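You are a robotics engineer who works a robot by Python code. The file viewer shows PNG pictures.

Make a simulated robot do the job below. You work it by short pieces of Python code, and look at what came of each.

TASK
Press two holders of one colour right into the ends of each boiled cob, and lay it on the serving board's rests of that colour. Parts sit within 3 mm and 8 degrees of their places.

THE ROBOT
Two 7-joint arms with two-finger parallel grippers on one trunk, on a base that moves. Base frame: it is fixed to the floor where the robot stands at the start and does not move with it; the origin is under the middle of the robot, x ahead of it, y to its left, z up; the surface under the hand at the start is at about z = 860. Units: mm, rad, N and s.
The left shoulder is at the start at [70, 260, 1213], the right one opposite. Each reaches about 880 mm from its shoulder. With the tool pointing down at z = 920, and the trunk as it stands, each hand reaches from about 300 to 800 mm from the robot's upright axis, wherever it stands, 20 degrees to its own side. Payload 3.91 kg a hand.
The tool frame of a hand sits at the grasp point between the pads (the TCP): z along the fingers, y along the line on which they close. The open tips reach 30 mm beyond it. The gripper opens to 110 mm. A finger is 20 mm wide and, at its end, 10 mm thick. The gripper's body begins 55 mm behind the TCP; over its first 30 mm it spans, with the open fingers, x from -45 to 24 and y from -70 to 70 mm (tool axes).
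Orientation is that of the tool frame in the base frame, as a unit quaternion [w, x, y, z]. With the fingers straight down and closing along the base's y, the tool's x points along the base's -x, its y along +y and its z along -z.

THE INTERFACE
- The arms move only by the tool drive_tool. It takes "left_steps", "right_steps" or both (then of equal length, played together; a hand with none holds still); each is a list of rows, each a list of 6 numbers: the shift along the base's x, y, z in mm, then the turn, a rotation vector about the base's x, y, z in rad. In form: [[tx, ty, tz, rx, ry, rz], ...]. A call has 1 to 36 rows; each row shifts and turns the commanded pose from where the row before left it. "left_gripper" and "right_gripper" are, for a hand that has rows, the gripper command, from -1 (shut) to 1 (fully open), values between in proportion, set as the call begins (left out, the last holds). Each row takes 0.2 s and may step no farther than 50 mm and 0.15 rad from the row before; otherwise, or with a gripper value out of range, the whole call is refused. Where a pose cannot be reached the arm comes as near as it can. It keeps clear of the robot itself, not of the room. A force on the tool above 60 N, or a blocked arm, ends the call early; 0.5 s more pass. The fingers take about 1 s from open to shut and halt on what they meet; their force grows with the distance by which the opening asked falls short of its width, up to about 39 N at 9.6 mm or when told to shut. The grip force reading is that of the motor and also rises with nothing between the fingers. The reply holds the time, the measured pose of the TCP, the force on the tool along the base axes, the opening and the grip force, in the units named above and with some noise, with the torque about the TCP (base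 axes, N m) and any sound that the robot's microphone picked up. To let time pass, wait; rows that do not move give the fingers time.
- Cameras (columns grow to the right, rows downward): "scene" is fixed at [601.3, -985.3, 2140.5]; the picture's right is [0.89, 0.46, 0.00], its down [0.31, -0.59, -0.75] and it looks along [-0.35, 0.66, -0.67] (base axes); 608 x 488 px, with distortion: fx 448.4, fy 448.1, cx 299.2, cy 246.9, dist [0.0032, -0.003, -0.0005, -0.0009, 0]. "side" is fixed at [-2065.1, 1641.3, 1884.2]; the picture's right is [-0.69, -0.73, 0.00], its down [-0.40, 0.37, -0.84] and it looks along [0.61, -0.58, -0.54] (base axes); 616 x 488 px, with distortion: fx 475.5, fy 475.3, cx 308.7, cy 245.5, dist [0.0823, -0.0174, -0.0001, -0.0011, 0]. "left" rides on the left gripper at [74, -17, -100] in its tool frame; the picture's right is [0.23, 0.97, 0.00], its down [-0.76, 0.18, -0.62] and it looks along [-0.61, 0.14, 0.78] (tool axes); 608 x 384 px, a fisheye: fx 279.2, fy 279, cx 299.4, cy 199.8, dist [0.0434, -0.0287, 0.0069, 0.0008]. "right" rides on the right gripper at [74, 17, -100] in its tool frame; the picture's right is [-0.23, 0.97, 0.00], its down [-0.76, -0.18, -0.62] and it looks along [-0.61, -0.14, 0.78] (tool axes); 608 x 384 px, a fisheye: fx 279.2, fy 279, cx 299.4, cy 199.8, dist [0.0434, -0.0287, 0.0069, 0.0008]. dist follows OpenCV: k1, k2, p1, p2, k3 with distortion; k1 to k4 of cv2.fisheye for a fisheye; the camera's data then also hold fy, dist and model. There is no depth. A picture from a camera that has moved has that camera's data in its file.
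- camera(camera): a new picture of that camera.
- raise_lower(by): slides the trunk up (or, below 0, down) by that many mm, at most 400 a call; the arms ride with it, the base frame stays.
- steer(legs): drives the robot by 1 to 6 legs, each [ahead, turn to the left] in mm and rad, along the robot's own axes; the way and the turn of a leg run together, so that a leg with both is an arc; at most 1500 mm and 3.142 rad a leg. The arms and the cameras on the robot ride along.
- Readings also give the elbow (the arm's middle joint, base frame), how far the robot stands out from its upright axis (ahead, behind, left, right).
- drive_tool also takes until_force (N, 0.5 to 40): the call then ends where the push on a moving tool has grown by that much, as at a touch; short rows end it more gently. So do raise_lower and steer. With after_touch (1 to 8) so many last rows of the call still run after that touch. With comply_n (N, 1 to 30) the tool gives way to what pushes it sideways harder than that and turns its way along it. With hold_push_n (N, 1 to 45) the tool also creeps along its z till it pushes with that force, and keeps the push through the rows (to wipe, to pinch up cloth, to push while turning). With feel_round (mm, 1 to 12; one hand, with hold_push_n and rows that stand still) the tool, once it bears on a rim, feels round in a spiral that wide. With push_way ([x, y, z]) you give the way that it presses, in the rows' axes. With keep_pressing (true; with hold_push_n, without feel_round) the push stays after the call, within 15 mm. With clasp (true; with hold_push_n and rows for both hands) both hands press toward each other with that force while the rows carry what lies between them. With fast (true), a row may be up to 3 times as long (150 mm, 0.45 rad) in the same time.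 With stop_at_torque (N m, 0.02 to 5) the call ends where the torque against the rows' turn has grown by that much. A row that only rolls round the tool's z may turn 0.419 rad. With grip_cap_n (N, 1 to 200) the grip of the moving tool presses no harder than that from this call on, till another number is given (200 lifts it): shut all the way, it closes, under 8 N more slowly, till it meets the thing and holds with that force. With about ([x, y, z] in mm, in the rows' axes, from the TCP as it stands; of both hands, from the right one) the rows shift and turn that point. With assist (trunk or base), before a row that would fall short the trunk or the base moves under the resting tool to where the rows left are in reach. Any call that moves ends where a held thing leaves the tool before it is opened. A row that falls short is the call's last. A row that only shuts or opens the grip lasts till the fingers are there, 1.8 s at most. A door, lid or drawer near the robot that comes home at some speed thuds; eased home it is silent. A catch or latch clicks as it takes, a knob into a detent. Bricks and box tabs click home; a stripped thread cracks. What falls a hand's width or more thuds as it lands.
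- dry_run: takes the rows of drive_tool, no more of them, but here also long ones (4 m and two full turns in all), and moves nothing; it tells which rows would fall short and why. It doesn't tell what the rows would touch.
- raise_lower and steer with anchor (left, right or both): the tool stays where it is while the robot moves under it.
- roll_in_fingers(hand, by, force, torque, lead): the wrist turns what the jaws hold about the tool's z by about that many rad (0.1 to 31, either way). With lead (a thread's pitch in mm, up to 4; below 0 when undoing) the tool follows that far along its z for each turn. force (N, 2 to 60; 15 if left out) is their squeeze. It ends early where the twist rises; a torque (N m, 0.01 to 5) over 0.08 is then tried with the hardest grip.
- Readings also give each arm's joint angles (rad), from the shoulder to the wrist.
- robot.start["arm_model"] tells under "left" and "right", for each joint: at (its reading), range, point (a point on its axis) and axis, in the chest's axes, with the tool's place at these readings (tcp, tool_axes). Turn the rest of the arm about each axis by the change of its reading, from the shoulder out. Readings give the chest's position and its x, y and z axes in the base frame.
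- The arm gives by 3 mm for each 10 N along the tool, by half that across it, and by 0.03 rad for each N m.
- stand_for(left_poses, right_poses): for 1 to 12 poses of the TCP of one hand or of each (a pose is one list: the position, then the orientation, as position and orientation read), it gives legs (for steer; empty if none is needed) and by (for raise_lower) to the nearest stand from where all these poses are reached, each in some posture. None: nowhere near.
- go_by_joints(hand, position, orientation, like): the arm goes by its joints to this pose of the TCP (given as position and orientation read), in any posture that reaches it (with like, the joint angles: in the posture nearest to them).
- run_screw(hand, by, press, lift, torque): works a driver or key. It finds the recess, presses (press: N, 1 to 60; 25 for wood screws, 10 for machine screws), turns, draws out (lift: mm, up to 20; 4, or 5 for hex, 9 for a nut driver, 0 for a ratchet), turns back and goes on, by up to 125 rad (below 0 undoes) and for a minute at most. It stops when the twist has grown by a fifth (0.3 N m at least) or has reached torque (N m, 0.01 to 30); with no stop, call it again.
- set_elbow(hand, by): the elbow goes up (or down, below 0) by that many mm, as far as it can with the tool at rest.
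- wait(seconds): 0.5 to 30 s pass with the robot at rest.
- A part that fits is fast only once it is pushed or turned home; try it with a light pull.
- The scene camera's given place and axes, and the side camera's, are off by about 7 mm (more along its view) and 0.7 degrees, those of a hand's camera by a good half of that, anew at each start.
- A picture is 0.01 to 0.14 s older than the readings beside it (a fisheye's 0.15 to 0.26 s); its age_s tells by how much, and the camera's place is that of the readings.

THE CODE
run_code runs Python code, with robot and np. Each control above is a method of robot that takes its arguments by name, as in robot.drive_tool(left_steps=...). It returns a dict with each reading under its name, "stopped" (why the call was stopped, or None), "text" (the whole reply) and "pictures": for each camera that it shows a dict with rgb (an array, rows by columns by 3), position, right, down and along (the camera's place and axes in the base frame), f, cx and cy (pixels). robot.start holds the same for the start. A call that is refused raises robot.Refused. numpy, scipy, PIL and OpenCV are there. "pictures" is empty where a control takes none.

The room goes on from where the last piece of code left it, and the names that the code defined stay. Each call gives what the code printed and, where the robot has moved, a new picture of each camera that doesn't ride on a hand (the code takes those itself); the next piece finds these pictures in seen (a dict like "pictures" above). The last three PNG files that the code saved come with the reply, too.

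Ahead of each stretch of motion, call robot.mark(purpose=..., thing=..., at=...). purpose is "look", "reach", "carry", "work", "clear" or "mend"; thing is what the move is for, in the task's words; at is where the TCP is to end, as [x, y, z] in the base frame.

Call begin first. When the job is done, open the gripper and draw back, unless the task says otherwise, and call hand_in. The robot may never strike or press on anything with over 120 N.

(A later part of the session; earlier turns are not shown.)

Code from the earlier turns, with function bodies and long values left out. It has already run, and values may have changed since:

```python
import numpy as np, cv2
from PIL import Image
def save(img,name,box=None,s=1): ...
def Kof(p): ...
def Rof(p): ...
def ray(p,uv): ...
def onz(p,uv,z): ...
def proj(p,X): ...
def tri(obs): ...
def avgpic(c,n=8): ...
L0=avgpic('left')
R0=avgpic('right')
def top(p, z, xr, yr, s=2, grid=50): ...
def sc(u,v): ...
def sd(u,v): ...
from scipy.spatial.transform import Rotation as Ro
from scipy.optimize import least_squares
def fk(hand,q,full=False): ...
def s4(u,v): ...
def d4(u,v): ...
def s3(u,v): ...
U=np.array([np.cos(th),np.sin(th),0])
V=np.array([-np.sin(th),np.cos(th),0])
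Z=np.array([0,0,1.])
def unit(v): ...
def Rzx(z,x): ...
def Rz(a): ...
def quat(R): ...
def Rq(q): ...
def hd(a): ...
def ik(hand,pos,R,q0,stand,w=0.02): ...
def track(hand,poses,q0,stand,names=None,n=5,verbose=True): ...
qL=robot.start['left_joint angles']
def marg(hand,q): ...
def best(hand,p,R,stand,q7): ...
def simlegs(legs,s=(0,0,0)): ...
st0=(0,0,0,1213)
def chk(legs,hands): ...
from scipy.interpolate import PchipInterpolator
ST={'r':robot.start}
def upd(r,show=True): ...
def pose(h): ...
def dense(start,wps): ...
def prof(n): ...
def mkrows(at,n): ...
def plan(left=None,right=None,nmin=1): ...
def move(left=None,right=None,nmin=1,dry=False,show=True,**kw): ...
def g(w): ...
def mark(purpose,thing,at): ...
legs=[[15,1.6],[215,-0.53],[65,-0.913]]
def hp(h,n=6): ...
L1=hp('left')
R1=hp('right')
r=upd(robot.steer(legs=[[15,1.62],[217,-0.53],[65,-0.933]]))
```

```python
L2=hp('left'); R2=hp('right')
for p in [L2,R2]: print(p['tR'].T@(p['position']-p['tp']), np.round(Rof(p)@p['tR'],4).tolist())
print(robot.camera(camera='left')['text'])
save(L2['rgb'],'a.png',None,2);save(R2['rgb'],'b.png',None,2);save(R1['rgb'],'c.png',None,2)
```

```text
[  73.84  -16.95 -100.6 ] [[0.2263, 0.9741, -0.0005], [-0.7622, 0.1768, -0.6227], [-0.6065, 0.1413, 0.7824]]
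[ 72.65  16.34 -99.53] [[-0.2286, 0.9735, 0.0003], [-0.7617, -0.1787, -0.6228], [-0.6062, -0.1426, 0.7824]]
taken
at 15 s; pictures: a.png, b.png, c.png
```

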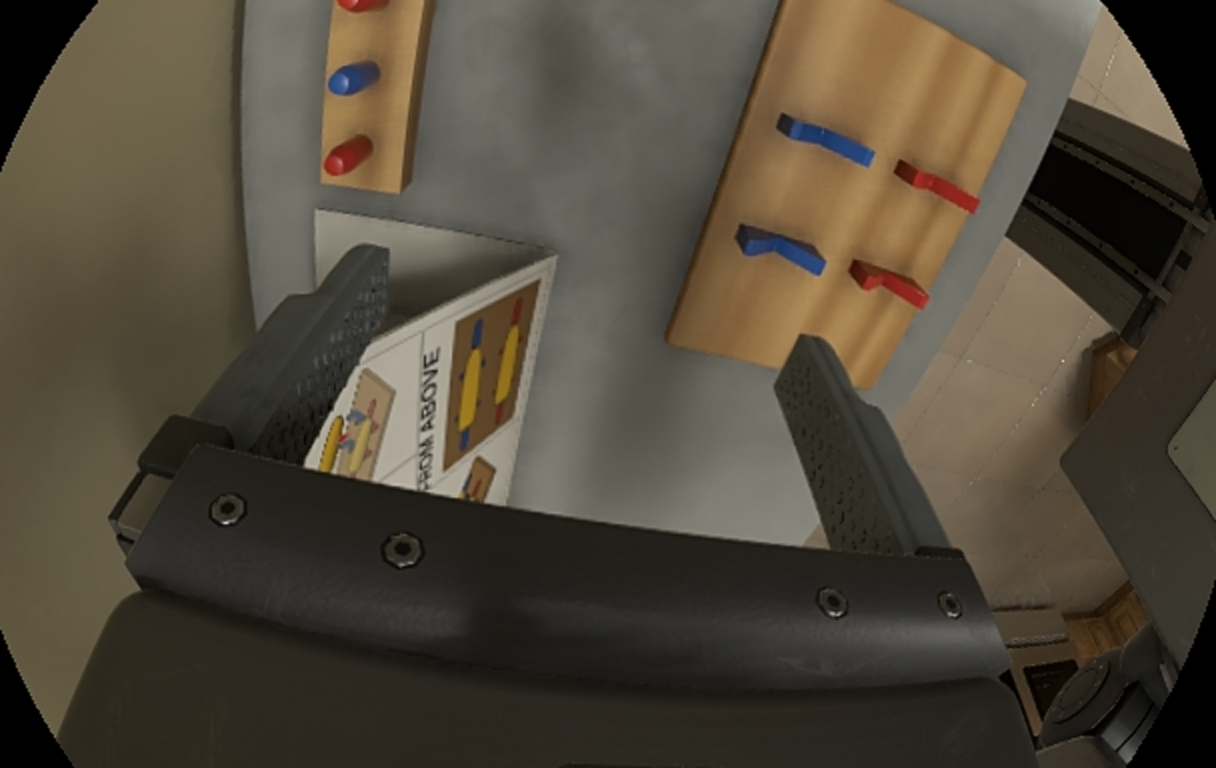

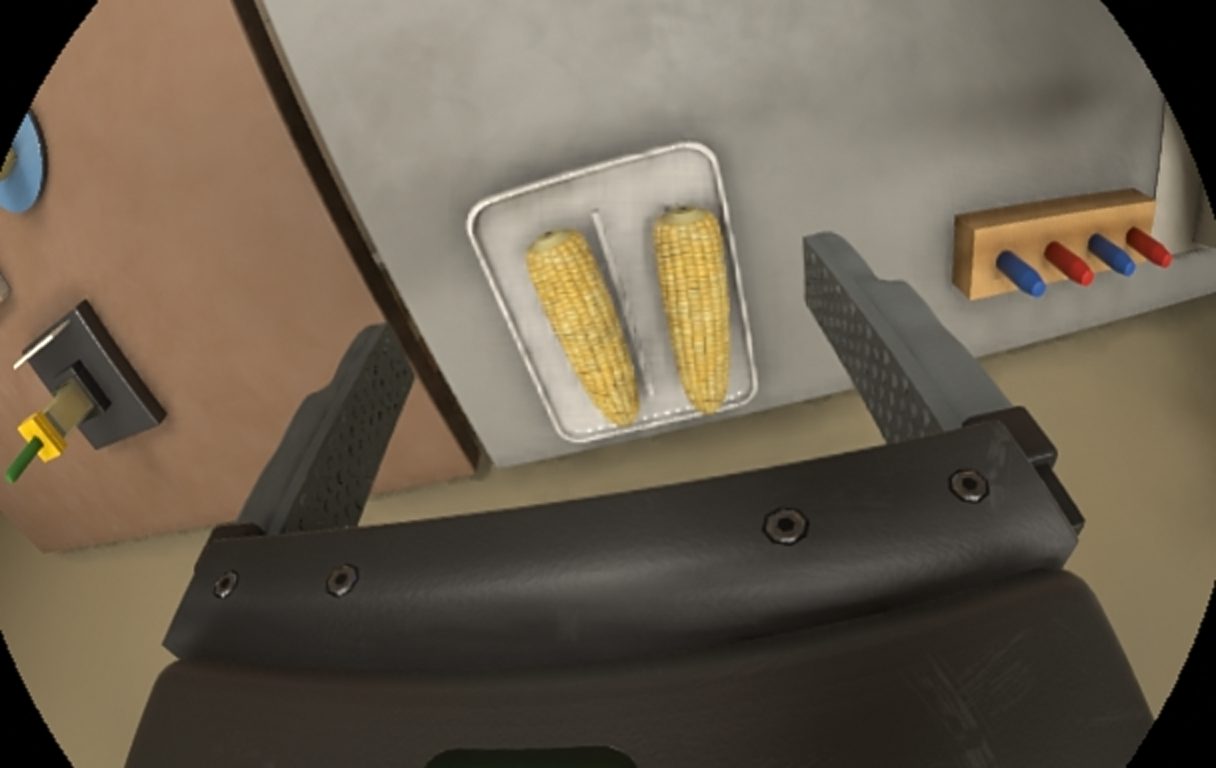

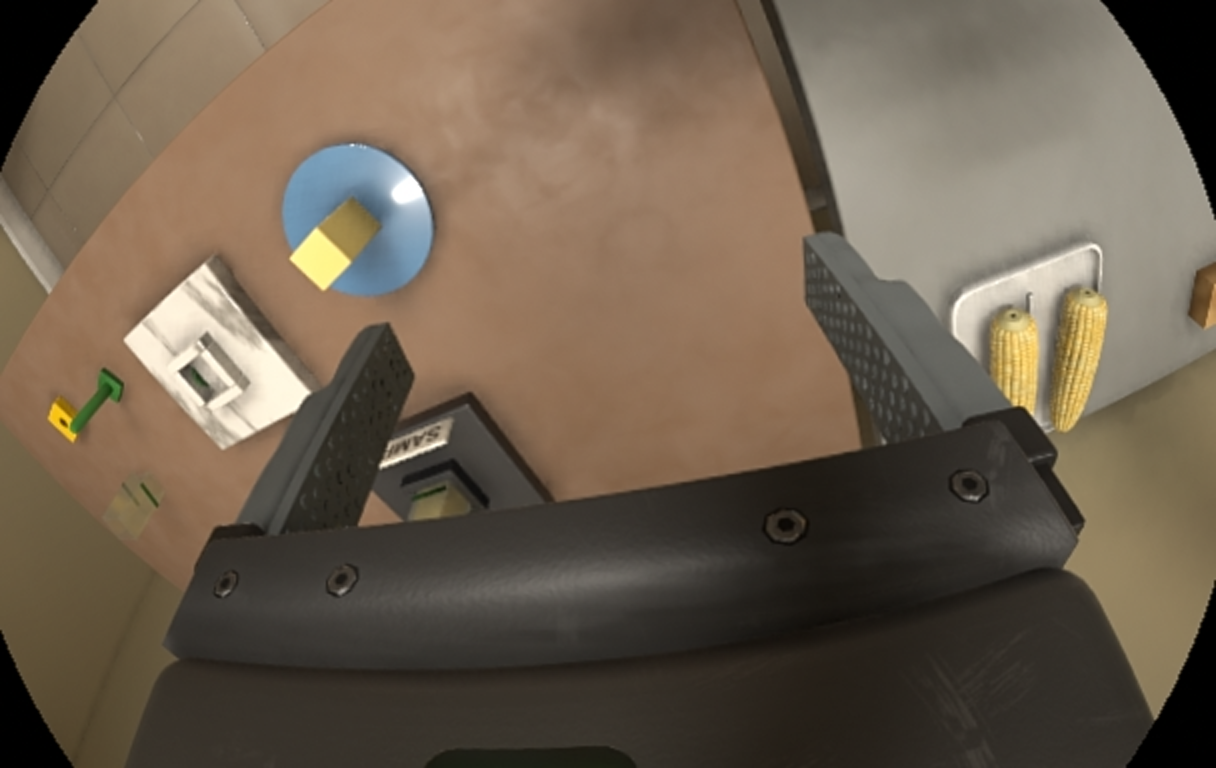

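```python
def tiles(items,name,half=12,s=10,cols=5):
    T=[]
    for it in items:
        p,uv,lab=it[:3]
        cx,cy=uv
        xs=cx+(np.arange(2*half*s)+.5)/s-half; ys=cy+(np.arange(2*half*s)+.5)/s-half
        X,Y=np.meshgrid(xs,ys)
        im=cv2.remap(p['rgb'],X.astype(np.float32),Y.astype(np.float32),cv2.INTER_CUBIC)
        lo,hi=np.percentile(im,0.5),np.percentile(im,99.8); im=np.clip((im-lo*0.7)/(hi-lo*0.7+1e-6)*240,0,255).astype(np.uint8)
        c=half*s
        for d in [(1,0),(-1,0),(0,1),(0,-1)]: cv2.line(im,(c+4*d[0],c+4*d[1]),(c+12*d[0],c+12*d[1]),(0,255,0),1)
        if len(it)>3:
            for q in np.atleast_2d(it[3]): cv2.circle(im,(int(round((q[0]-cx+half)*s)),int(round((q[1]-cy+half)*s))),1,(255,0,255),-1)
        cv2.putText(im,lab,(3,14),0,0.45,(255,255,0),1); im[0,:]=255; im[:,0]=255; T.append(im)
    while len(T)%cols: T.append(np.zeros_like(T[0]))
    Image.fromarray(np.vstack([np.hstack(T[i:i+cols]) for i in range(0,len(T),cols)])).save(name)
def h2(u,v): return ((u+.5)/2-.5,(v+.5)/2-.5)
for p,h in [(L0,'left'),(R0,'right')]:
    p['hand']=h; p['tp']=np.array(robot.start[h+'_position']); p['tR']=Rq(robot.start[h+'_orientation']); p['w']=110.1
PIC=dict(L0=L0,L1=L1,L2=L2,R0=R0,R1=R1,R2=R2)
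OBS=[('L0','bFR',h2(207,301)),('L0','bFL',h2(628,319)),('L0','bNR',h2(154,24)),('L0','card',h2(541,423)),
('L1','bFR',h2(524,336)),('L1','bNR',h2(765,353)),('L2','bFL',h2(667,342)),('L2','bNR',h2(1027,81)),('L2','card',h2(558,255)),
('L1','c1',h2(297,75)),('R1','c1',h2(1088,292)),('R2','c1',h2(682,208)),('R0','c1',h2(1163,238)),('R1','c2',h2(1013,313)),('R2','c2',h2(549,234)),('R0','c2',h2(1104,248)),
('L1','kFR',h2(218,333)),('R2','kFR',h2(971,300)),('R1','kFR',h2(1203,328)),('R2','kNL',h2(1154,199)),('L2','kNL',h2(400,193)),
('L2','h4',h2(333,165)),('R2','h4',h2(1167,261)),('L2','h3',h2(339,82)),('R2','h3',h2(1130,270))]
tiles([(PIC[a],uv,'%d %s %s'%(i,a,n)) for i,(a,n,uv) in enumerate(OBS)],'a.png',half=10,s=10)
TC={'left':dict(L2,position=np.array([74,-17,-100.]),right=np.array([.2262,.9741,0]),down=np.array([-.7623,.177,-.6225]),along=np.array([-.6063,.1413,.7826])),
    'right':dict(R2,position=np.array([74,17,-100.]),right=np.array([-.2262,.9741,0]),down=np.array([-.7623,-.177,-.6225]),along=np.array([-.6063,-.1413,.7826]))}
def fing(y): return [[x,y,z] for x in (-10,10) for z in range(-20,31,5)]
tiles([(PIC[n],proj(TC[h],[0,y,20]),h+str(y),proj(TC[h],fing(y))) for n,h in [('L1','left'),('R2','right')] for y in (-55,55)],'b.png',half=40,s=7,cols=2)
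```

```text
at 15 s; pictures: a.png, b.png
```

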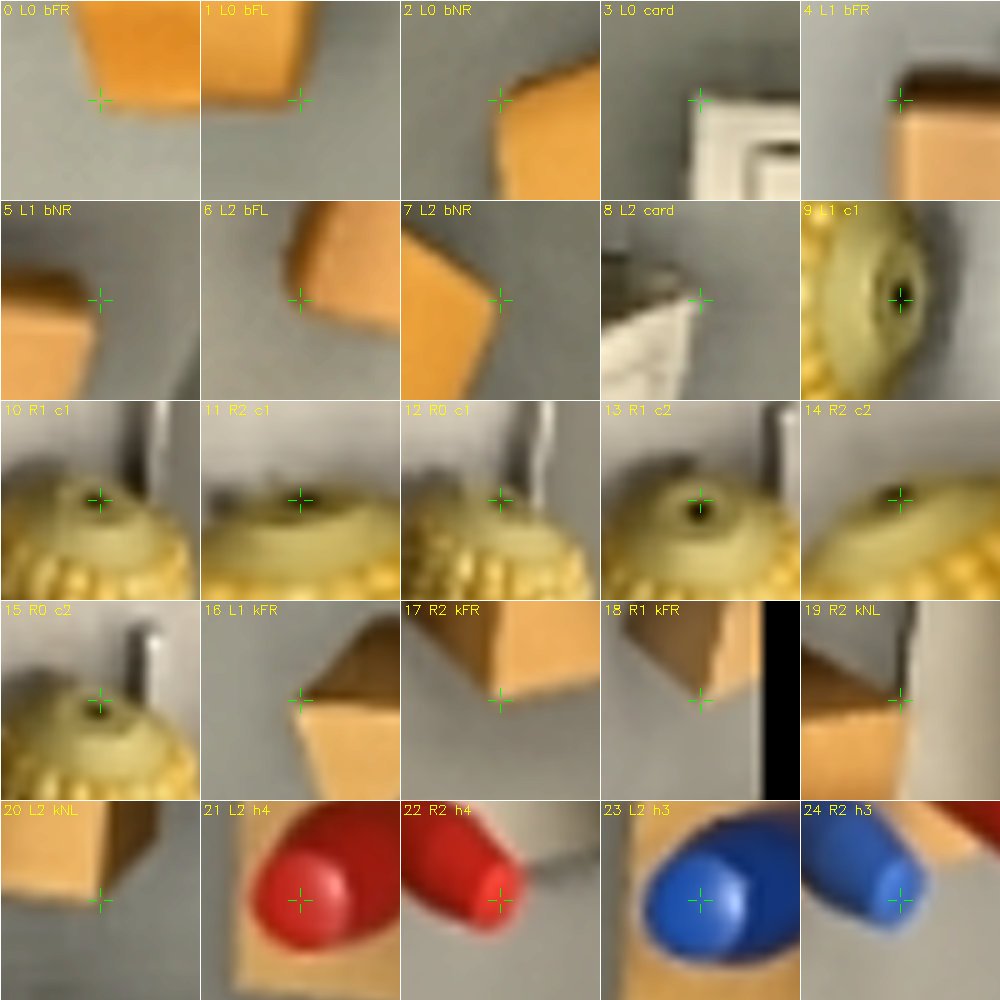

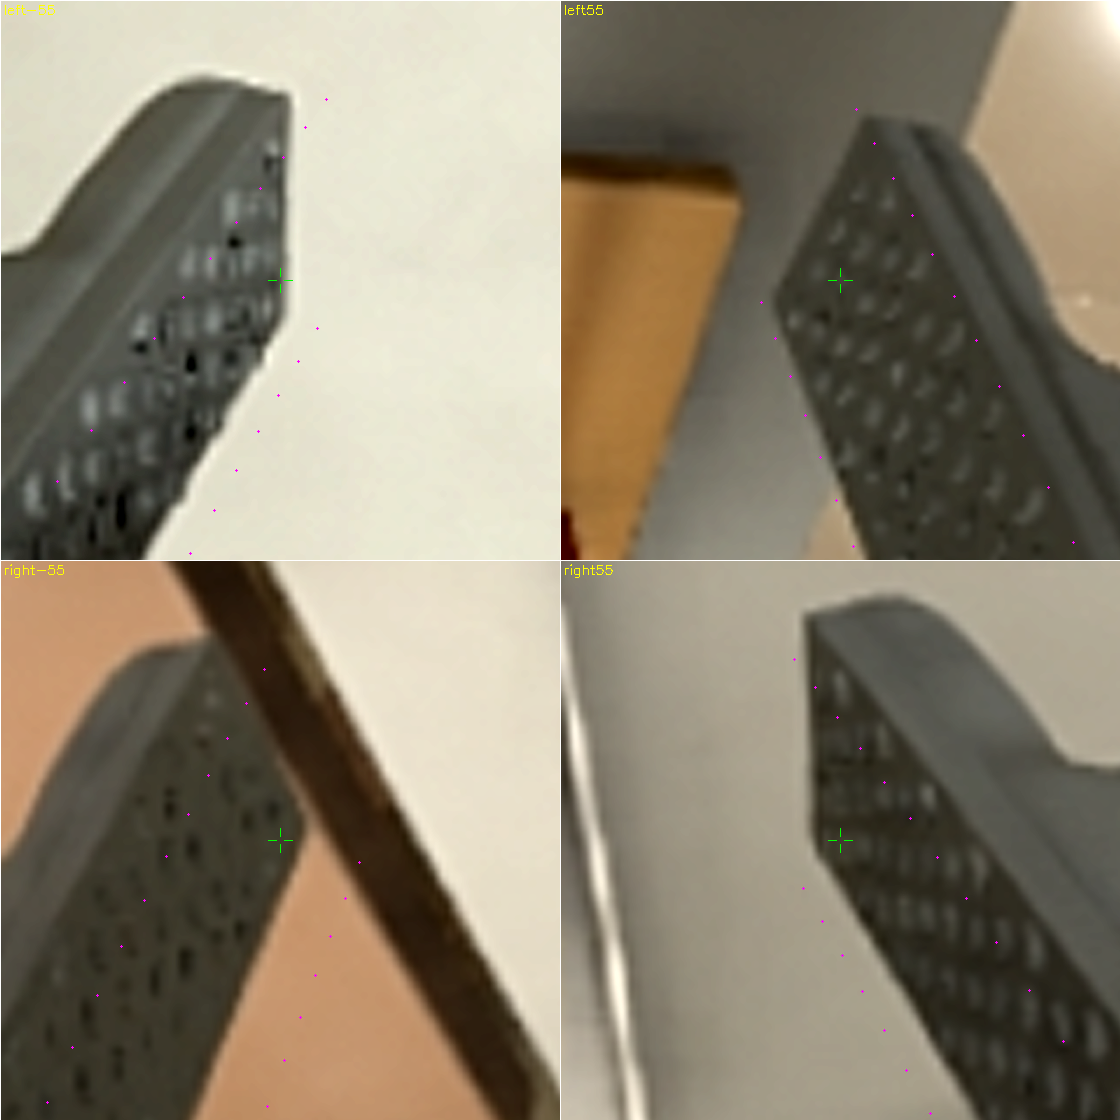

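```python
picks=[(103,113),(288,103),(495,100),(696,94),(893,107),(97,316),(300,303),(497,298),(697,295),(903,298),(96,501),(300,501),(500,497),(699,511),(896,497),(97,710),(296,702),(494,698),(704,698),(908,708),(98,902),(303,900),(496,897),(696,903),(897,895)]
OB=[(a,n,(uv[0]+(px%200-100)/10,uv[1]+(py%200-100)/10)) for (a,n,uv),(px,py) in zip(OBS,picks)]
FO=[]
for h,y,pp in [('left',-55,[(291,95),(286,320)]),('left',55,[(306,117),(215,299)]),('right',-55,[(217,74),(305,268)]),('right',55,[(245,53),(253,290)])]:
    c=proj(TC[h],[0,y,20])
    for x,q in zip((10,-10),pp): FO.append((h,(x,y,30),c+(np.array(q)-280)/7))
MT={'left':np.zeros(6),'right':np.zeros(6)}
def cor(p,m=None,e=None):
    m=MT[p['hand']] if m is None else m
    R=Rof(p); pos=p['position']+R.T@m[:3]; R2_=cv2.Rodrigues(np.array(m[3:],float))[0].T@R
    if e is not None: pos=pos+e[:3]; R2_=R2_@cv2.Rodrigues(np.array(e[3:],float))[0].T
    return dict(p,position=pos,right=R2_[0],down=R2_[1],along=R2_[2])
def bundle(show=True):
    names=sorted({n for a,n,uv in OB}); pics=sorted({a for a,n,uv in OB})
    X0=np.array([tri([(PIC[a],uv) for a,m,uv in OB if m==n])[0] for n in names])
    def un(x):
        return {'left':x[:6],'right':x[6:12]},dict(zip(pics,x[12:12+6*len(pics)].reshape(-1,6))),dict(zip(names,x[12+6*len(pics):].reshape(-1,3)))
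    def f(x):
        M,E,X=un(x); C={a:cor(PIC[a],M[PIC[a]['hand']],E[a]) for a in pics}; T={h:cor(TC[h],M[h]) for h in M}
        r=[(proj(C[a],X[n])-uv)/0.4 for a,n,uv in OB]+[(proj(T[h],P_)-uv)/0.5 for h,P_,uv in FO]
        r+=[M[h]/[3,3,3,.006,.006,.006] for h in M]+[E[a]/[.6,.6,.6,.001,.001,.001] for a in pics]
        return np.concatenate(r)
    s=least_squares(f,np.r_[MT['left'],MT['right'],np.zeros(6*len(pics)),X0.ravel()],x_scale='jac',max_nfev=8)
    M,E,X=un(s.x); MT.update(M); r=s.fun
    sd_=np.sqrt(np.diag(np.linalg.inv(s.jac.T@s.jac)))
    if show:
        for h in M: print(h,'cam in tool',cor(TC[h])['position'],'rot deg',np.degrees(M[h][3:]))
        print('sd',sd_[:3],np.degrees(sd_[3:6]),sd_[6:9],np.degrees(sd_[9:12]))
        print('rms px',0.4*np.sqrt(np.mean(r[:2*len(OB)]**2)),'max',0.4*np.abs(r[:2*len(OB)]).max(),'fingers',0.5*r[2*len(OB):2*len(OB)+2*len(FO)])
        for a in pics: print(a,E[a][:3],E[a][3:]*1000)
        for n in names: print(n,X[n])
    return E,X
E,PT=bundle()
```

```text
left cam in tool [ 72.08 -15.73 -95.63] rot deg [-0.19 -0.   -0.15]
right cam in tool [ 68.57  15.89 -95.81] rot deg [-0.12  0.62 -0.24]
sd [0.35 0.5  0.38] [0.19 0.1  0.1 ] [0.62 0.57 0.37] [0.22 0.2  0.09]
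rms px 0.2355528518964022 max 0.6031887311413016 fingers [ 0.37 -0.93 -0.    0.65  0.34 -0.95 -0.83  1.28 -0.59 -0.63  0.99  0.61 -0.12 -0.23 -0.23  0.35]
L0 [0.31 0.02 0.52] [-0.26 -0.48  0.57]
L1 [-0.49 -0.36 -0.48] [-0.73  0.51  0.77]
L2 [ 0.29  0.3  -0.07] [ 0.34 -0.31 -0.94]
R0 [0.05 0.08 0.16] [ 0.3  -0.13 -0.04]
R1 [-0.09  0.   -0.03] [ 0.1   0.05 -0.04]
R2 [-0.07 -0.04 -0.1 ] [-0.23  0.07  0.3 ]
bFL [454.08 563.36 874.83]
bFR [500.53 271.04 873.3 ]
bNR [305.46 241.27 873.91]
c1 [685.    89.97 883.49]
c2 [691.38   3.83 883.06]
card [559.02 527.39 865.21]
h3 [720.83 439.31 931.73]
h4 [713.14 489.33 931.2 ]
kFR [767.52 311.19 889.54]
kNL [679.12 514.36 884.72]
at 15 s; pictures: none, as the robot has not moved
```

```python
print(onz(cor(R2),h2(711,413),885),onz(cor(R2),h2(628,425),885))
mark('reach','boiled cob and red holder',(765,91,975))
move(left=[((728,390,1010),Rzx(-Z,-V))],right=[((765,91,975),Rzx(-Z,hd(181)))],left_gripper=g(40),right_gripper=g(68),nmin=7)
L3=hp('left'); R3=hp('right'); PIC.update(L3=L3,R3=R3)
for p in [L3,R3]: print(p['tR'].T@(p['position']-p['tp']))
save(L3['rgb'],'a.png',None,2);save(R3['rgb'],'b.png',None,2)
```

```text
[854.24 104.35 885.  ] [857.37  37.71 885.  ]
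t 16.5 stopped: None
left [ 728.   389.2 1009.2] z [-0.004, -0.002, -1.0] x [0.14, -0.99, 0.001] F [0.2, -0.6, -0.5] T [0.0, 0.04, 0.03] w 39.4 0.0 
    q [ 1.92 -0.17 -2.27  0.96 -1.11  0.7  -1.98] elb [499.2, 495.6, 1315.9]
right [765.   89.1 973.1] z [-0.002, -0.0, -1.0] x [-1.0, -0.016, 0.002] F [0.0, -1.1, 0.0] T [0.0, -0.02, 0.0] w 67.6 0.0 
    q [ 1.87  0.38 -2.16  1.29 -1.2   0.4   2.61] elb [580.4, -51.1, 1300.7]
[  73.92  -16.63 -100.69]
[  71.22   18.34 -100.46]
at 17 s; pictures: scene, side, a.png, b.png
```

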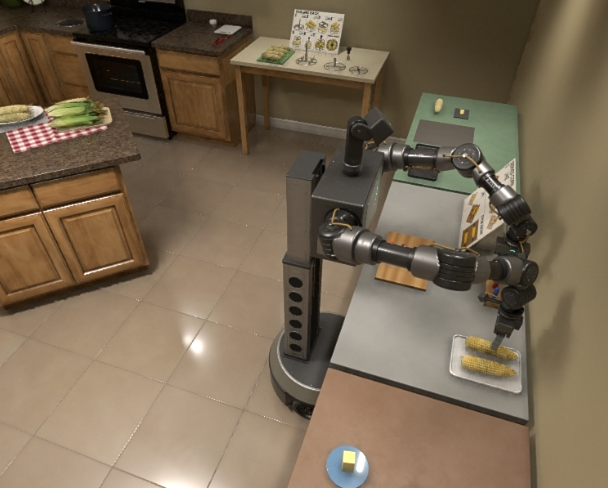

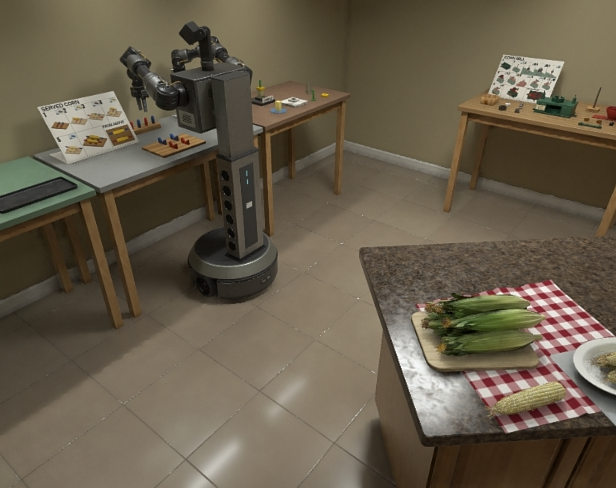

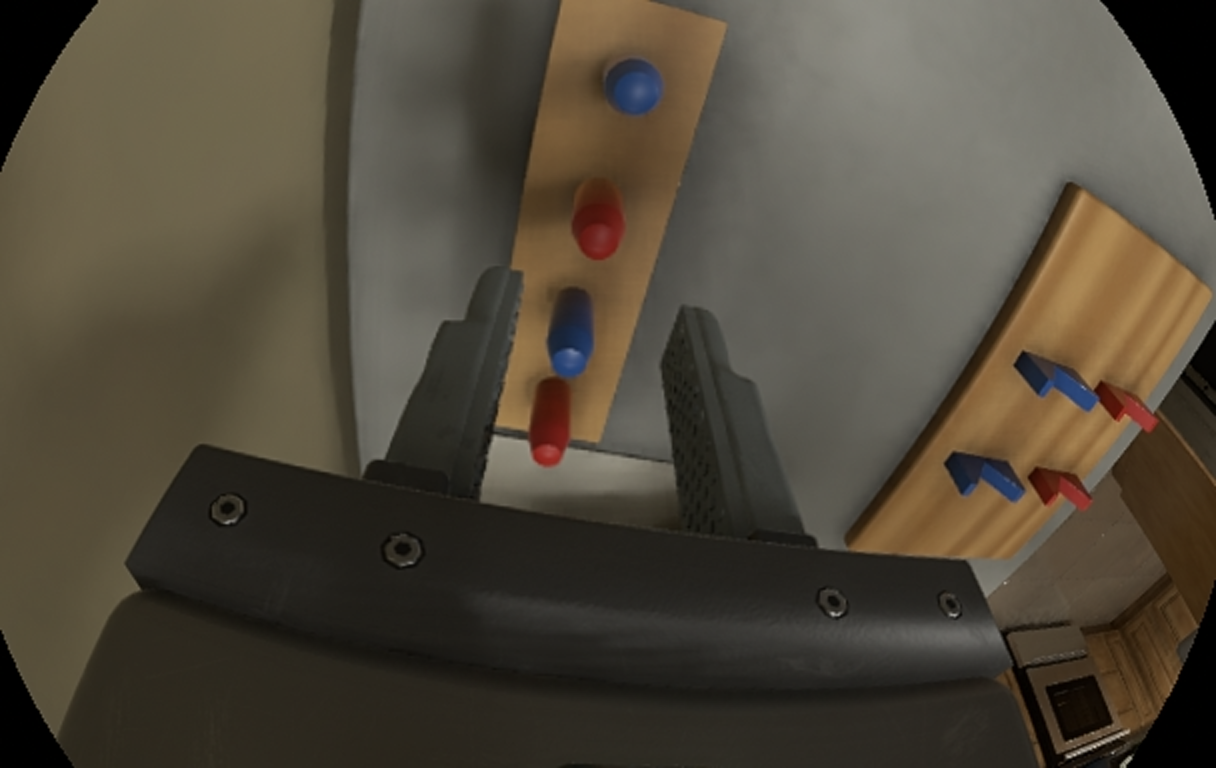

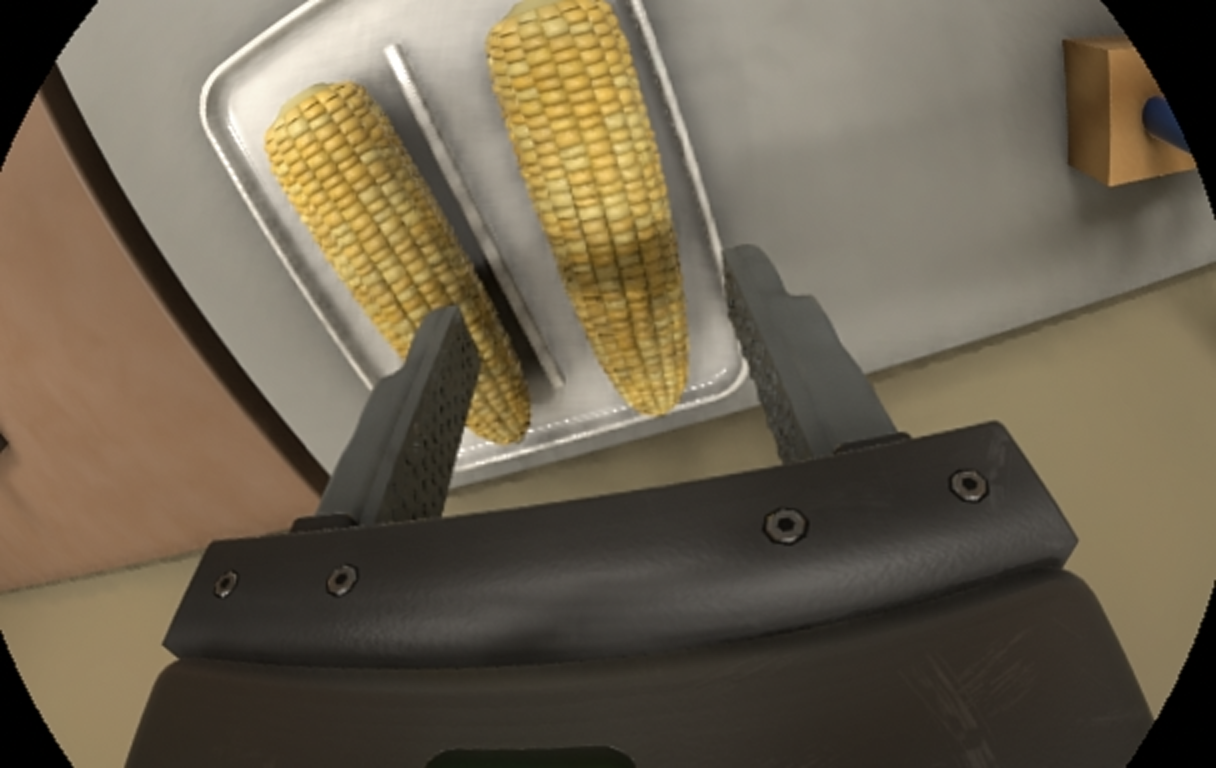

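```python
OBS2=[('L3','h1',h2(634,92)),('L3','h2',h2(599,239)),('L3','h3',h2(569,361)),('L3','h4',h2(547,454)),('R2','h1',h2(1039,290)),('R2','h2',h2(1087,279)),
('L3','kNR',h2(727,23)),('R3','kNR',h2(1109,51)),('R2','kNR',h2(973,227)),('L3','kNL',h2(600,443)),('R3','kFR',h2(1110,186)),('L2','kFL',h2(320,183)),
('L3','bFR',h2(1080,187)),('L3','bFL',h2(850,548)),('R3','kNRb',h2(1062,40)),('R2','kNRb',h2(954,215)),('R3','kFRb',h2(1069,164)),('R2','kFRb',h2(953,284)),('L1','kFRb',h2(234,318)),
('R3','rib0',h2(391,47)),('R2','rib0',h2(595,211)),('R3','rib1',h2(560,386))]
FO2=[('left',(10,-19.7,30),h2(523,271)),('left',(10,19.7,30),h2(683,304)),('left',(-10,19.7,30),h2(661,362)),('right',(10,-33.8,30),h2(459,305)),('right',(-10,-33.8,30),h2(481,362)),('right',(10,33.8,30),h2(723,249)),('right',(-10,33.8,30),h2(728,316))]
tiles([(PIC[a],uv,'%d %s %s'%(i,a,n)) for i,(a,n,uv) in enumerate(OBS2)]+[({'left':L3,'right':R3}[h],uv,h+str(q)) for h,q,uv in FO2],'a.png',half=12.5,s=8,cols=6) if False else None
tiles([(PIC[a],uv,'%d %s %s'%(i,a,n)) for i,(a,n,uv) in enumerate(OBS2)]+[({'left':L3,'right':R3}[h],uv,h+str(q)) for h,q,uv in FO2],'a.png',half=10,s=10,cols=6)
tiles([(PIC[a],uv,'%d %s %s'%(i,a,n)) for i,(a,n,uv) in enumerate(OBS2[:4])],'b.png',half=20,s=10,cols=2)
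```

```text
at 17 s; pictures: a.png, b.png
```

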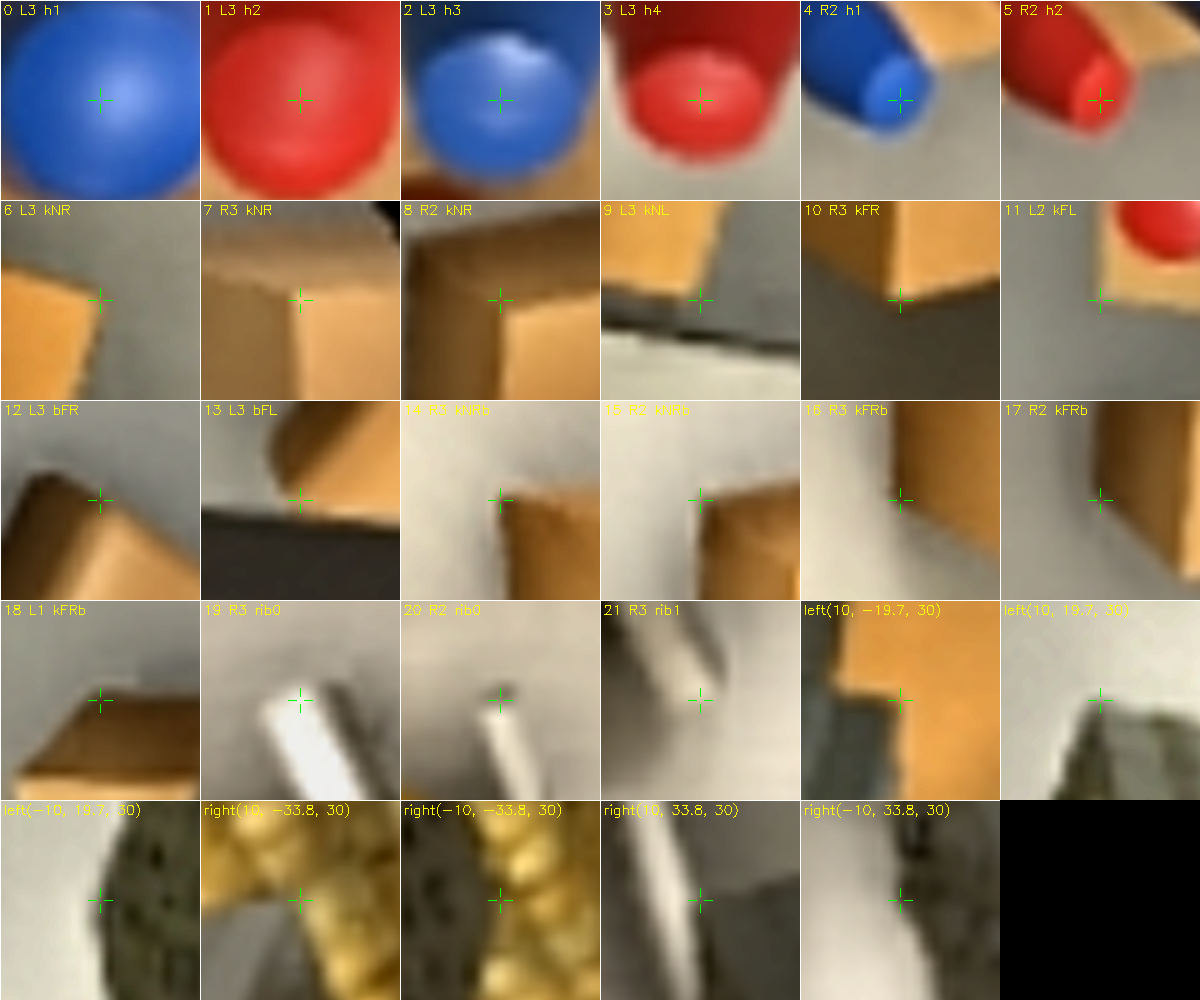

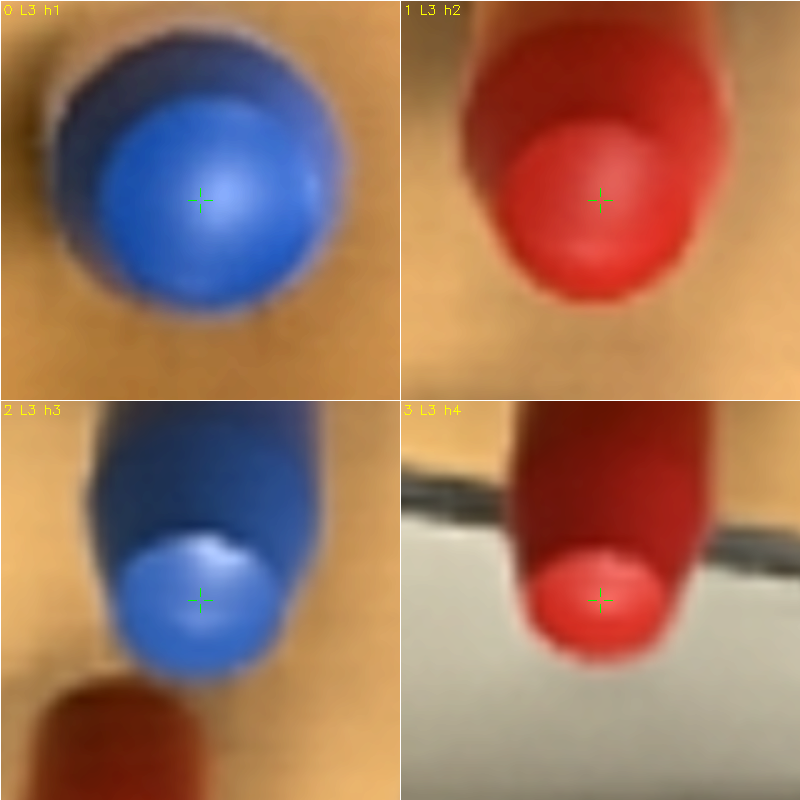

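```python
pk=[(105,103),(297,110),(498,107),(698,105),(896,94),(1100,94),(102,296),(292,292),(503,314),(697,299),(892,302),None,(108,503),None,(498,495),(700,503),(893,495),(1093,492),(92,690),(286,696),(492,708),None]
def adj(uv,p): return np.array([uv[0]+(p[0]%200-100)/10,uv[1]+(p[1]%200-100)/10])
OB+= [(a,n,adj(uv,p)) for (a,n,uv),p in zip(OBS2,pk) if p]
FO+= [(h,q,adj(uv,p)) for (h,q,uv),p in zip(FO2,[(898,696),(1094,703),(95,915),(297,897),(502,900),(693,898),(900,905)])]
SAMEZ=[['bFL','bFR','bNR'],['kFR','kNL','kNR'],['h1','h2','h3','h4'],['kNRb','kFRb']]
NU=np.zeros(6); EE={}
def bundle(show=True):
    names=sorted({n for a,n,uv in OB}); pics=sorted({a for a,n,uv in OB})
    X0=np.array([tri([(cor(PIC[a]),uv) for a,m,uv in OB if m==n])[0] for n in names])
    by={a:([names.index(n) for b,n,uv in OB if b==a],np.array([uv for b,n,uv in OB if b==a])) for a in pics}
    def un(x):
        E=dict(zip(pics,x[18:18+6*len(pics)].reshape(-1,6))); nu=x[12:18]; E2={}
        for a in pics:
            E2[a]=E[a]+(np.r_[np.array([nu[3],nu[4],0])+nu[5]*np.cross(Z,PIC[a]['position']),0,0,nu[5]] if a[1:] in ('0','1') else 0)
        return {'left':x[:6],'right':x[6:12]},nu,E,E2,x[18+6*len(pics):].reshape(-1,3)
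    def f(x):
        M,nu,E,E2,X=un(x); T={h:cor(TC[h],M[h]) for h in M}
        r=[((proj(cor(PIC[a],M[PIC[a]['hand']],E2[a]),X[by[a][0]])-by[a][1])/0.35).ravel() for a in pics]
        r+=[(proj(T[h],[q[0]+np.sign(q[0])*nu[0],q[1]+np.sign(q[1])*nu[1],q[2]+nu[2]])-uv)/0.4 for h,q,uv in FO]
        r+=[M[h]/[2.5,2.5,3.5,.006,.006,.006] for h in M]+[E[a]/[.6,.6,.6,.0012,.0012,.0012] for a in pics]+[nu/[1,.5,1,1.5,1.5,.002]]
        for gset in SAMEZ:
            z=X[[names.index(n) for n in gset],2]; r.append((z-z.mean())/0.2)
        return np.concatenate(r)
    s=least_squares(f,np.r_[MT['left'],MT['right'],NU,np.zeros(6*len(pics)),X0.ravel()],x_scale='jac',max_nfev=5)
    M,nu,E,E2,X=un(s.x); MT.update(M); r=s.fun; NU[:]=nu; EE.update(E2)
    sd_=np.sqrt(np.diag(np.linalg.inv(s.jac.T@s.jac)))
    if show:
        for h in M: print(h,'cam in tool',cor(TC[h])['position'],'rot deg',np.degrees(M[h][3:]))
        print('sd',sd_[:3],np.degrees(sd_[3:6]),sd_[6:9],np.degrees(sd_[9:12]),'nu',nu[:5],nu[5]*1000)
        print('rms px',0.35*np.sqrt(np.mean(r[:2*len(OB)]**2)),'max',0.35*np.abs(r[:2*len(OB)]).max(),'fingers',0.4*r[2*len(OB):2*len(OB)+2*len(FO)])
        for a in pics: print(a,E[a][:3],E[a][3:]*1000)
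        for n,x in zip(names,X): print(n,x)
    return dict(zip(names,X))
PT=bundle()
def C(a): return cor(PIC[a],None,EE.get(a))
Image.fromarray(np.hstack([top(C('R3'),885,(660,880),(-40,150),3.5,10),top(C('R2'),885,(660,880),(-40,150),3.5,10)])).save('a.png')
```

```text
left cam in tool [ 73.   -15.95 -97.62] rot deg [-0.17  0.01 -0.14]
right cam in tool [ 69.64  16.59 -98.2 ] rot deg [-0.14  0.45 -0.24]
sd [0.27 0.65 0.87] [0.13 0.09 0.08] [0.28 0.69 0.86] [0.16 0.1  0.06] nu [-0.24  0.97 -0.26  0.15 -1.72] 2.058420832612007
rms px 0.1992549887169172 max 0.4584781637188371 fingers [-0.12 -0.34 -0.43 -0.01  0.36 -0.34 -0.29  0.82 -0.25 -0.05  0.79 -0.01 -0.02  0.33 -0.11 -0.46  0.72  0.53 -0.22 -0.21 -0.05 -0.62 -0.53 -0.23  0.06  0.38
 -0.11  0.63  0.44 -0.59]
L0 [0.41 0.02 0.58] [-0.36 -1.07  0.72]
L1 [-0.54 -0.28 -0.74] [-1.09  0.56  2.  ]
L2 [ 0.31 -0.16 -0.15] [-0.15 -0.32 -1.76]
L3 [0.09 1.17 0.18] [ 0.82  0.1  -0.52]
R0 [0.11 0.04 0.14] [ 0.38 -0.25 -0.23]
R1 [ 0.04 -0.06 -0.08] [-0.06 -0.02 -0.63]
R2 [ 0.35 -0.39 -0.12] [-0.18 -0.34 -0.68]
R3 [-0.78 -0.35  0.19] [-0.32  0.55  1.21]
bFL [453.72 562.9  874.49]
bFR [500.19 269.14 874.46]
bNR [304.52 239.16 874.54]
c1 [684.96  89.05 884.82]
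c2 [691.11   2.79 884.69]
card [559.34 526.73 864.96]
h1 [735.59 337.8  934.09]
h2 [727.96 387.42 934.08]
h3 [720.82 437.36 934.09]
h4 [713.38 487.14 934.01]
kFR [769.78 312.83 888.24]
kFRb [769.08 311.58 860.18]
kNL [679.14 511.77 888.24]
kNR [710.38 303.18 888.3 ]
kNRb [710.75 302.53 860.14]
rib0 [686.29  32.95 868.93]
at 17 s; pictures: a.png
```

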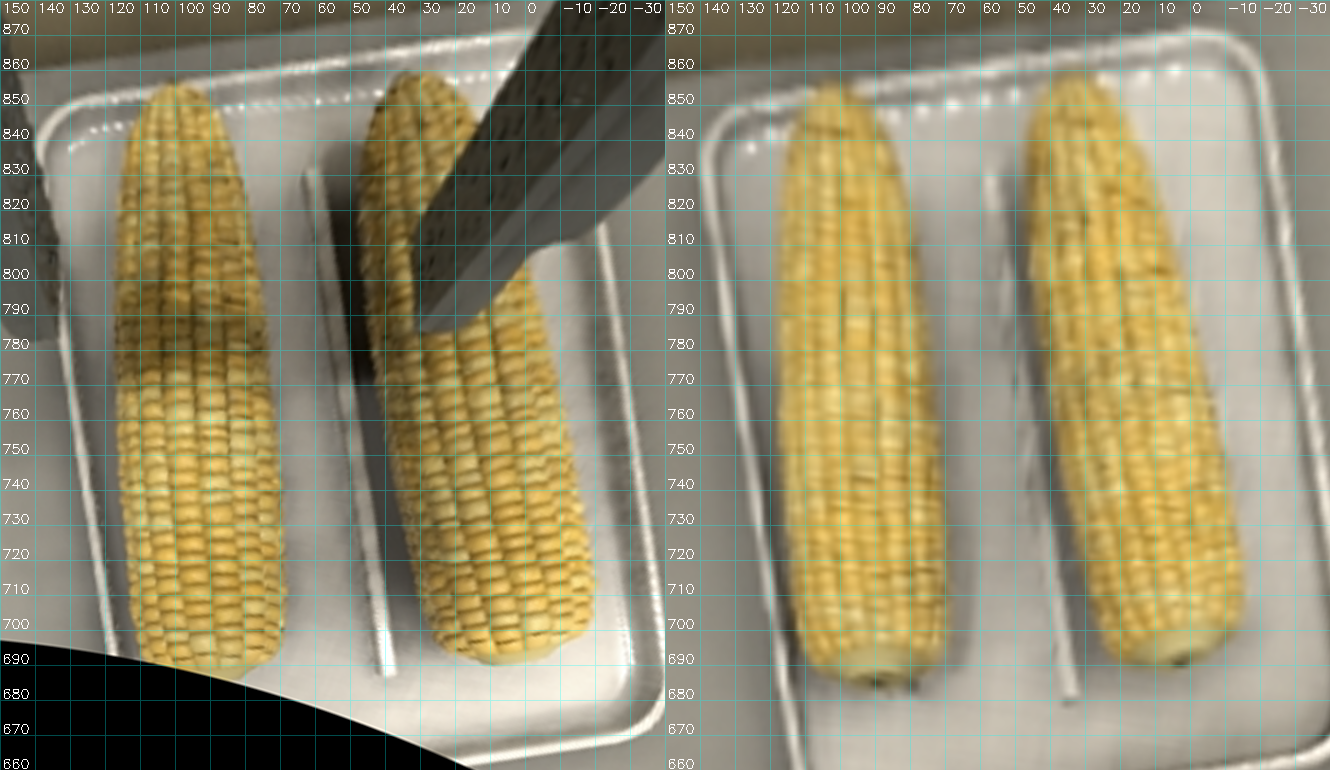

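```python
def ymask(p,s=3):
    im=cv2.resize(p['rgb'],None,fx=s,fy=s,interpolation=cv2.INTER_CUBIC).astype(float)
    r_,g_,b_=im[...,0],im[...,1],im[...,2]
    m=((g_-b_)/(g_+8)>0.27)&(g_>0.68*r_)&(r_>45)
    m=cv2.morphologyEx(m.astype(np.uint8),cv2.MORPH_CLOSE,np.ones((5,5),np.uint8))
    return cv2.morphologyEx(m,cv2.MORPH_OPEN,np.ones((3,3),np.uint8))
def outline(p,seed,s=3,step=8,mask=None):
    m=ymask(p,s) if mask is None else mask
    cs,_=cv2.findContours(m,cv2.RETR_EXTERNAL,cv2.CHAIN_APPROX_NONE)
    c=max(cs,key=lambda c:cv2.pointPolygonTest(c,(float(seed[0]*s),float(seed[1]*s)),True))
    c=(c[::step,0,:]+.5)/s-.5
    return c[(c[:,1]>1.5)]
def sdf2(S,Rr,ps,pr):
    poly=np.c_[np.r_[ps[0],ps,ps[-1]],np.r_[0,pr,0]]; d=np.full(S.shape,1e9)
    for a,b in zip(poly[:-1],poly[1:]):
        e=b-a; t=np.clip(((S-a[0])*e[0]+(Rr-a[1])*e[1])/(e@e+1e-9),0,1)
        d=np.minimum(d,(S-a[0]-t*e[0])**2+(Rr-a[1]-t*e[1])**2)
    ins=(S>ps[0])&(S<ps[-1])&(Rr<np.interp(S,ps,pr))
    return np.sqrt(d)*np.where(ins,-1,1)
def raydist(o,D,b,a,ps,pr):
    t0=D@(b+a*(ps[0]+ps[-1])/2-o); w=(ps[-1]-ps[0])/2+15
    for n in (15,7,7,7):
        T=t0[:,None]+np.linspace(-w,w,n); X=o+D[:,None,:]*T[...,None]-b
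        S=X@a; Rr=np.sqrt(np.maximum((X*X).sum(-1)-S*S,0)); d=sdf2(S,Rr,ps,pr)
        i=d.argmin(1); t0=T[np.arange(len(D)),i]; w=2*w/(n-1)
    return d.min(1)
data=[]
for k,mid,views in [(0,(765,94,885),['L1','R2','R3','R1']),(1,(740,12,885),['R2','R3'])]:
    for a in views:
        p=C(a); c=outline(p,proj(p,mid),step=8 if a=='R3' else 5); data.append((k,a,p['position'],ray(p,c),c))
fr=np.array([0,0.03,0.08,0.2,0.4,0.6,0.75,0.87,0.95,1.0])
def ax(yaw,pit): return np.array([np.cos(yaw)*np.cos(pit),np.sin(yaw)*np.cos(pit),np.sin(pit)])
def f(x):
    r=[]
    for k,a,o,D,c in data:
        y=x[6*k:6*k+6]; r.append(raydist(o,D,y[:3],ax(y[3]/100,y[4]/100),fr*y[5],x[12:]))
    r.append((x[:3]-PT['c1'])*2); r.append((x[6:9]-PT['c2'])*2)
    return np.concatenate(r)
x0=np.r_[PT['c1'],7,0,165,PT['c2'],18,0,165,[7,15,21,23,23,22,20,17,12,7]]
s=least_squares(f,x0,loss='cauchy',f_scale=0.8,max_nfev=20,diff_step=None)
x=s.x; print(x[:6],x[6:12],x[12:])
COB=[(x[6*k:6*k+3],ax(x[6*k+3]/100,x[6*k+4]/100),x[6*k+5]) for k in (0,1)]; PR=x[12:].copy()
for k,a,o,D,c in data:
    d=raydist(o,D,COB[k][0],COB[k][1],fr*COB[k][2],PR); print(k,a,len(d),np.median(d),np.median(np.abs(d)))
for b,a,L in COB: print(b,a,L,b+a*L/2,b+a*L)
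save(L1['rgb'],'a.png',(50,0,185,72),8)
```

```text
[686.99  89.61 886.1    6.54   0.7  161.12] [692.83   2.95 885.21  20.23   1.04 160.81] [ 8.15 17.74 21.3  22.05 22.3  20.96 19.32 16.5  12.81  7.9 ]
0 L1 126 0.2113925686691458 0.42800580430330926
0 R2 139 0.008454953509814213 0.30179277268396126
0 R3 162 0.002723116494806992 0.20241056146910588
0 R1 99 0.07207490889080635 0.37295856993137566
1 R2 132 -0.09007342291916234 0.19835511510421378
1 R3 184 -0.11604123873406887 0.33508872135515433
[686.99  89.61 886.1 ] [1.   0.07 0.01] 161.1234491532533 [767.37  94.87 886.66] [847.76 100.14 887.23]
[692.83   2.95 885.21] [0.98 0.2  0.01] 160.81278526489672 [771.59  19.11 886.05] [850.36  35.26 886.89]
at 17 s; pictures: a.png
```

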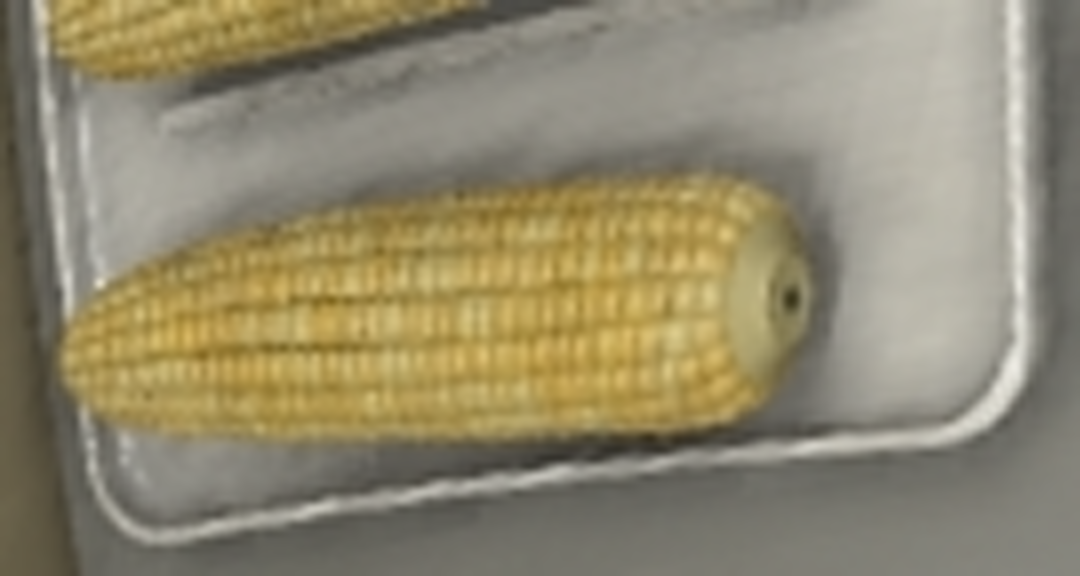

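```python
def prof_y(p,x,z,ys):
    out=[]
    for dx in np.arange(-8,9,2.):
        uv=proj(p,np.c_[np.full(len(ys),x+dx),ys+0.146*dx,np.full(len(ys),z)]).astype(np.float32)
        out.append(cv2.remap(p['rgb'][...,2].astype(np.float32),uv[None,:,0],uv[None,:,1],cv2.INTER_CUBIC)[0])
    return np.mean(out,0)
ys=np.arange(-60,-18,0.2)
for z in [868,871,874,877]:
    print(z,[round(ys[np.argmax(prof_y(C(a),715,z,ys))],1) for a in ['R0','R2','R3']],end=' | ')
    y2=np.arange(120,145,0.2); print([round(y2[np.argmax(prof_y(C(a),757,z,y2))],1) for a in ['L1','R2','R3']])
Image.fromarray(np.hstack([top(C(a),873,(640,800),(-60,20),5,10) for a in ['R0','R2','R3']])).save('a.png')
```

```text
868 [np.float64(-42.4), np.float64(-48.2), np.float64(-49.8)] | [np.float64(129.4), np.float64(129.4), np.float64(129.2)]
871 [np.float64(-45.0), np.float64(-47.0), np.float64(-47.6)] | [np.float64(128.8), np.float64(129.2), np.float64(129.0)]
874 [np.float64(-47.8), np.float64(-46.0), np.float64(-45.2)] | [np.float64(128.2), np.float64(128.8), np.float64(128.8)]
877 [np.float64(-50.6), np.float64(-45.0), np.float64(-42.8)] | [np.float64(127.8), np.float64(128.4), np.float64(128.6)]
at 17 s; pictures: a.png
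```

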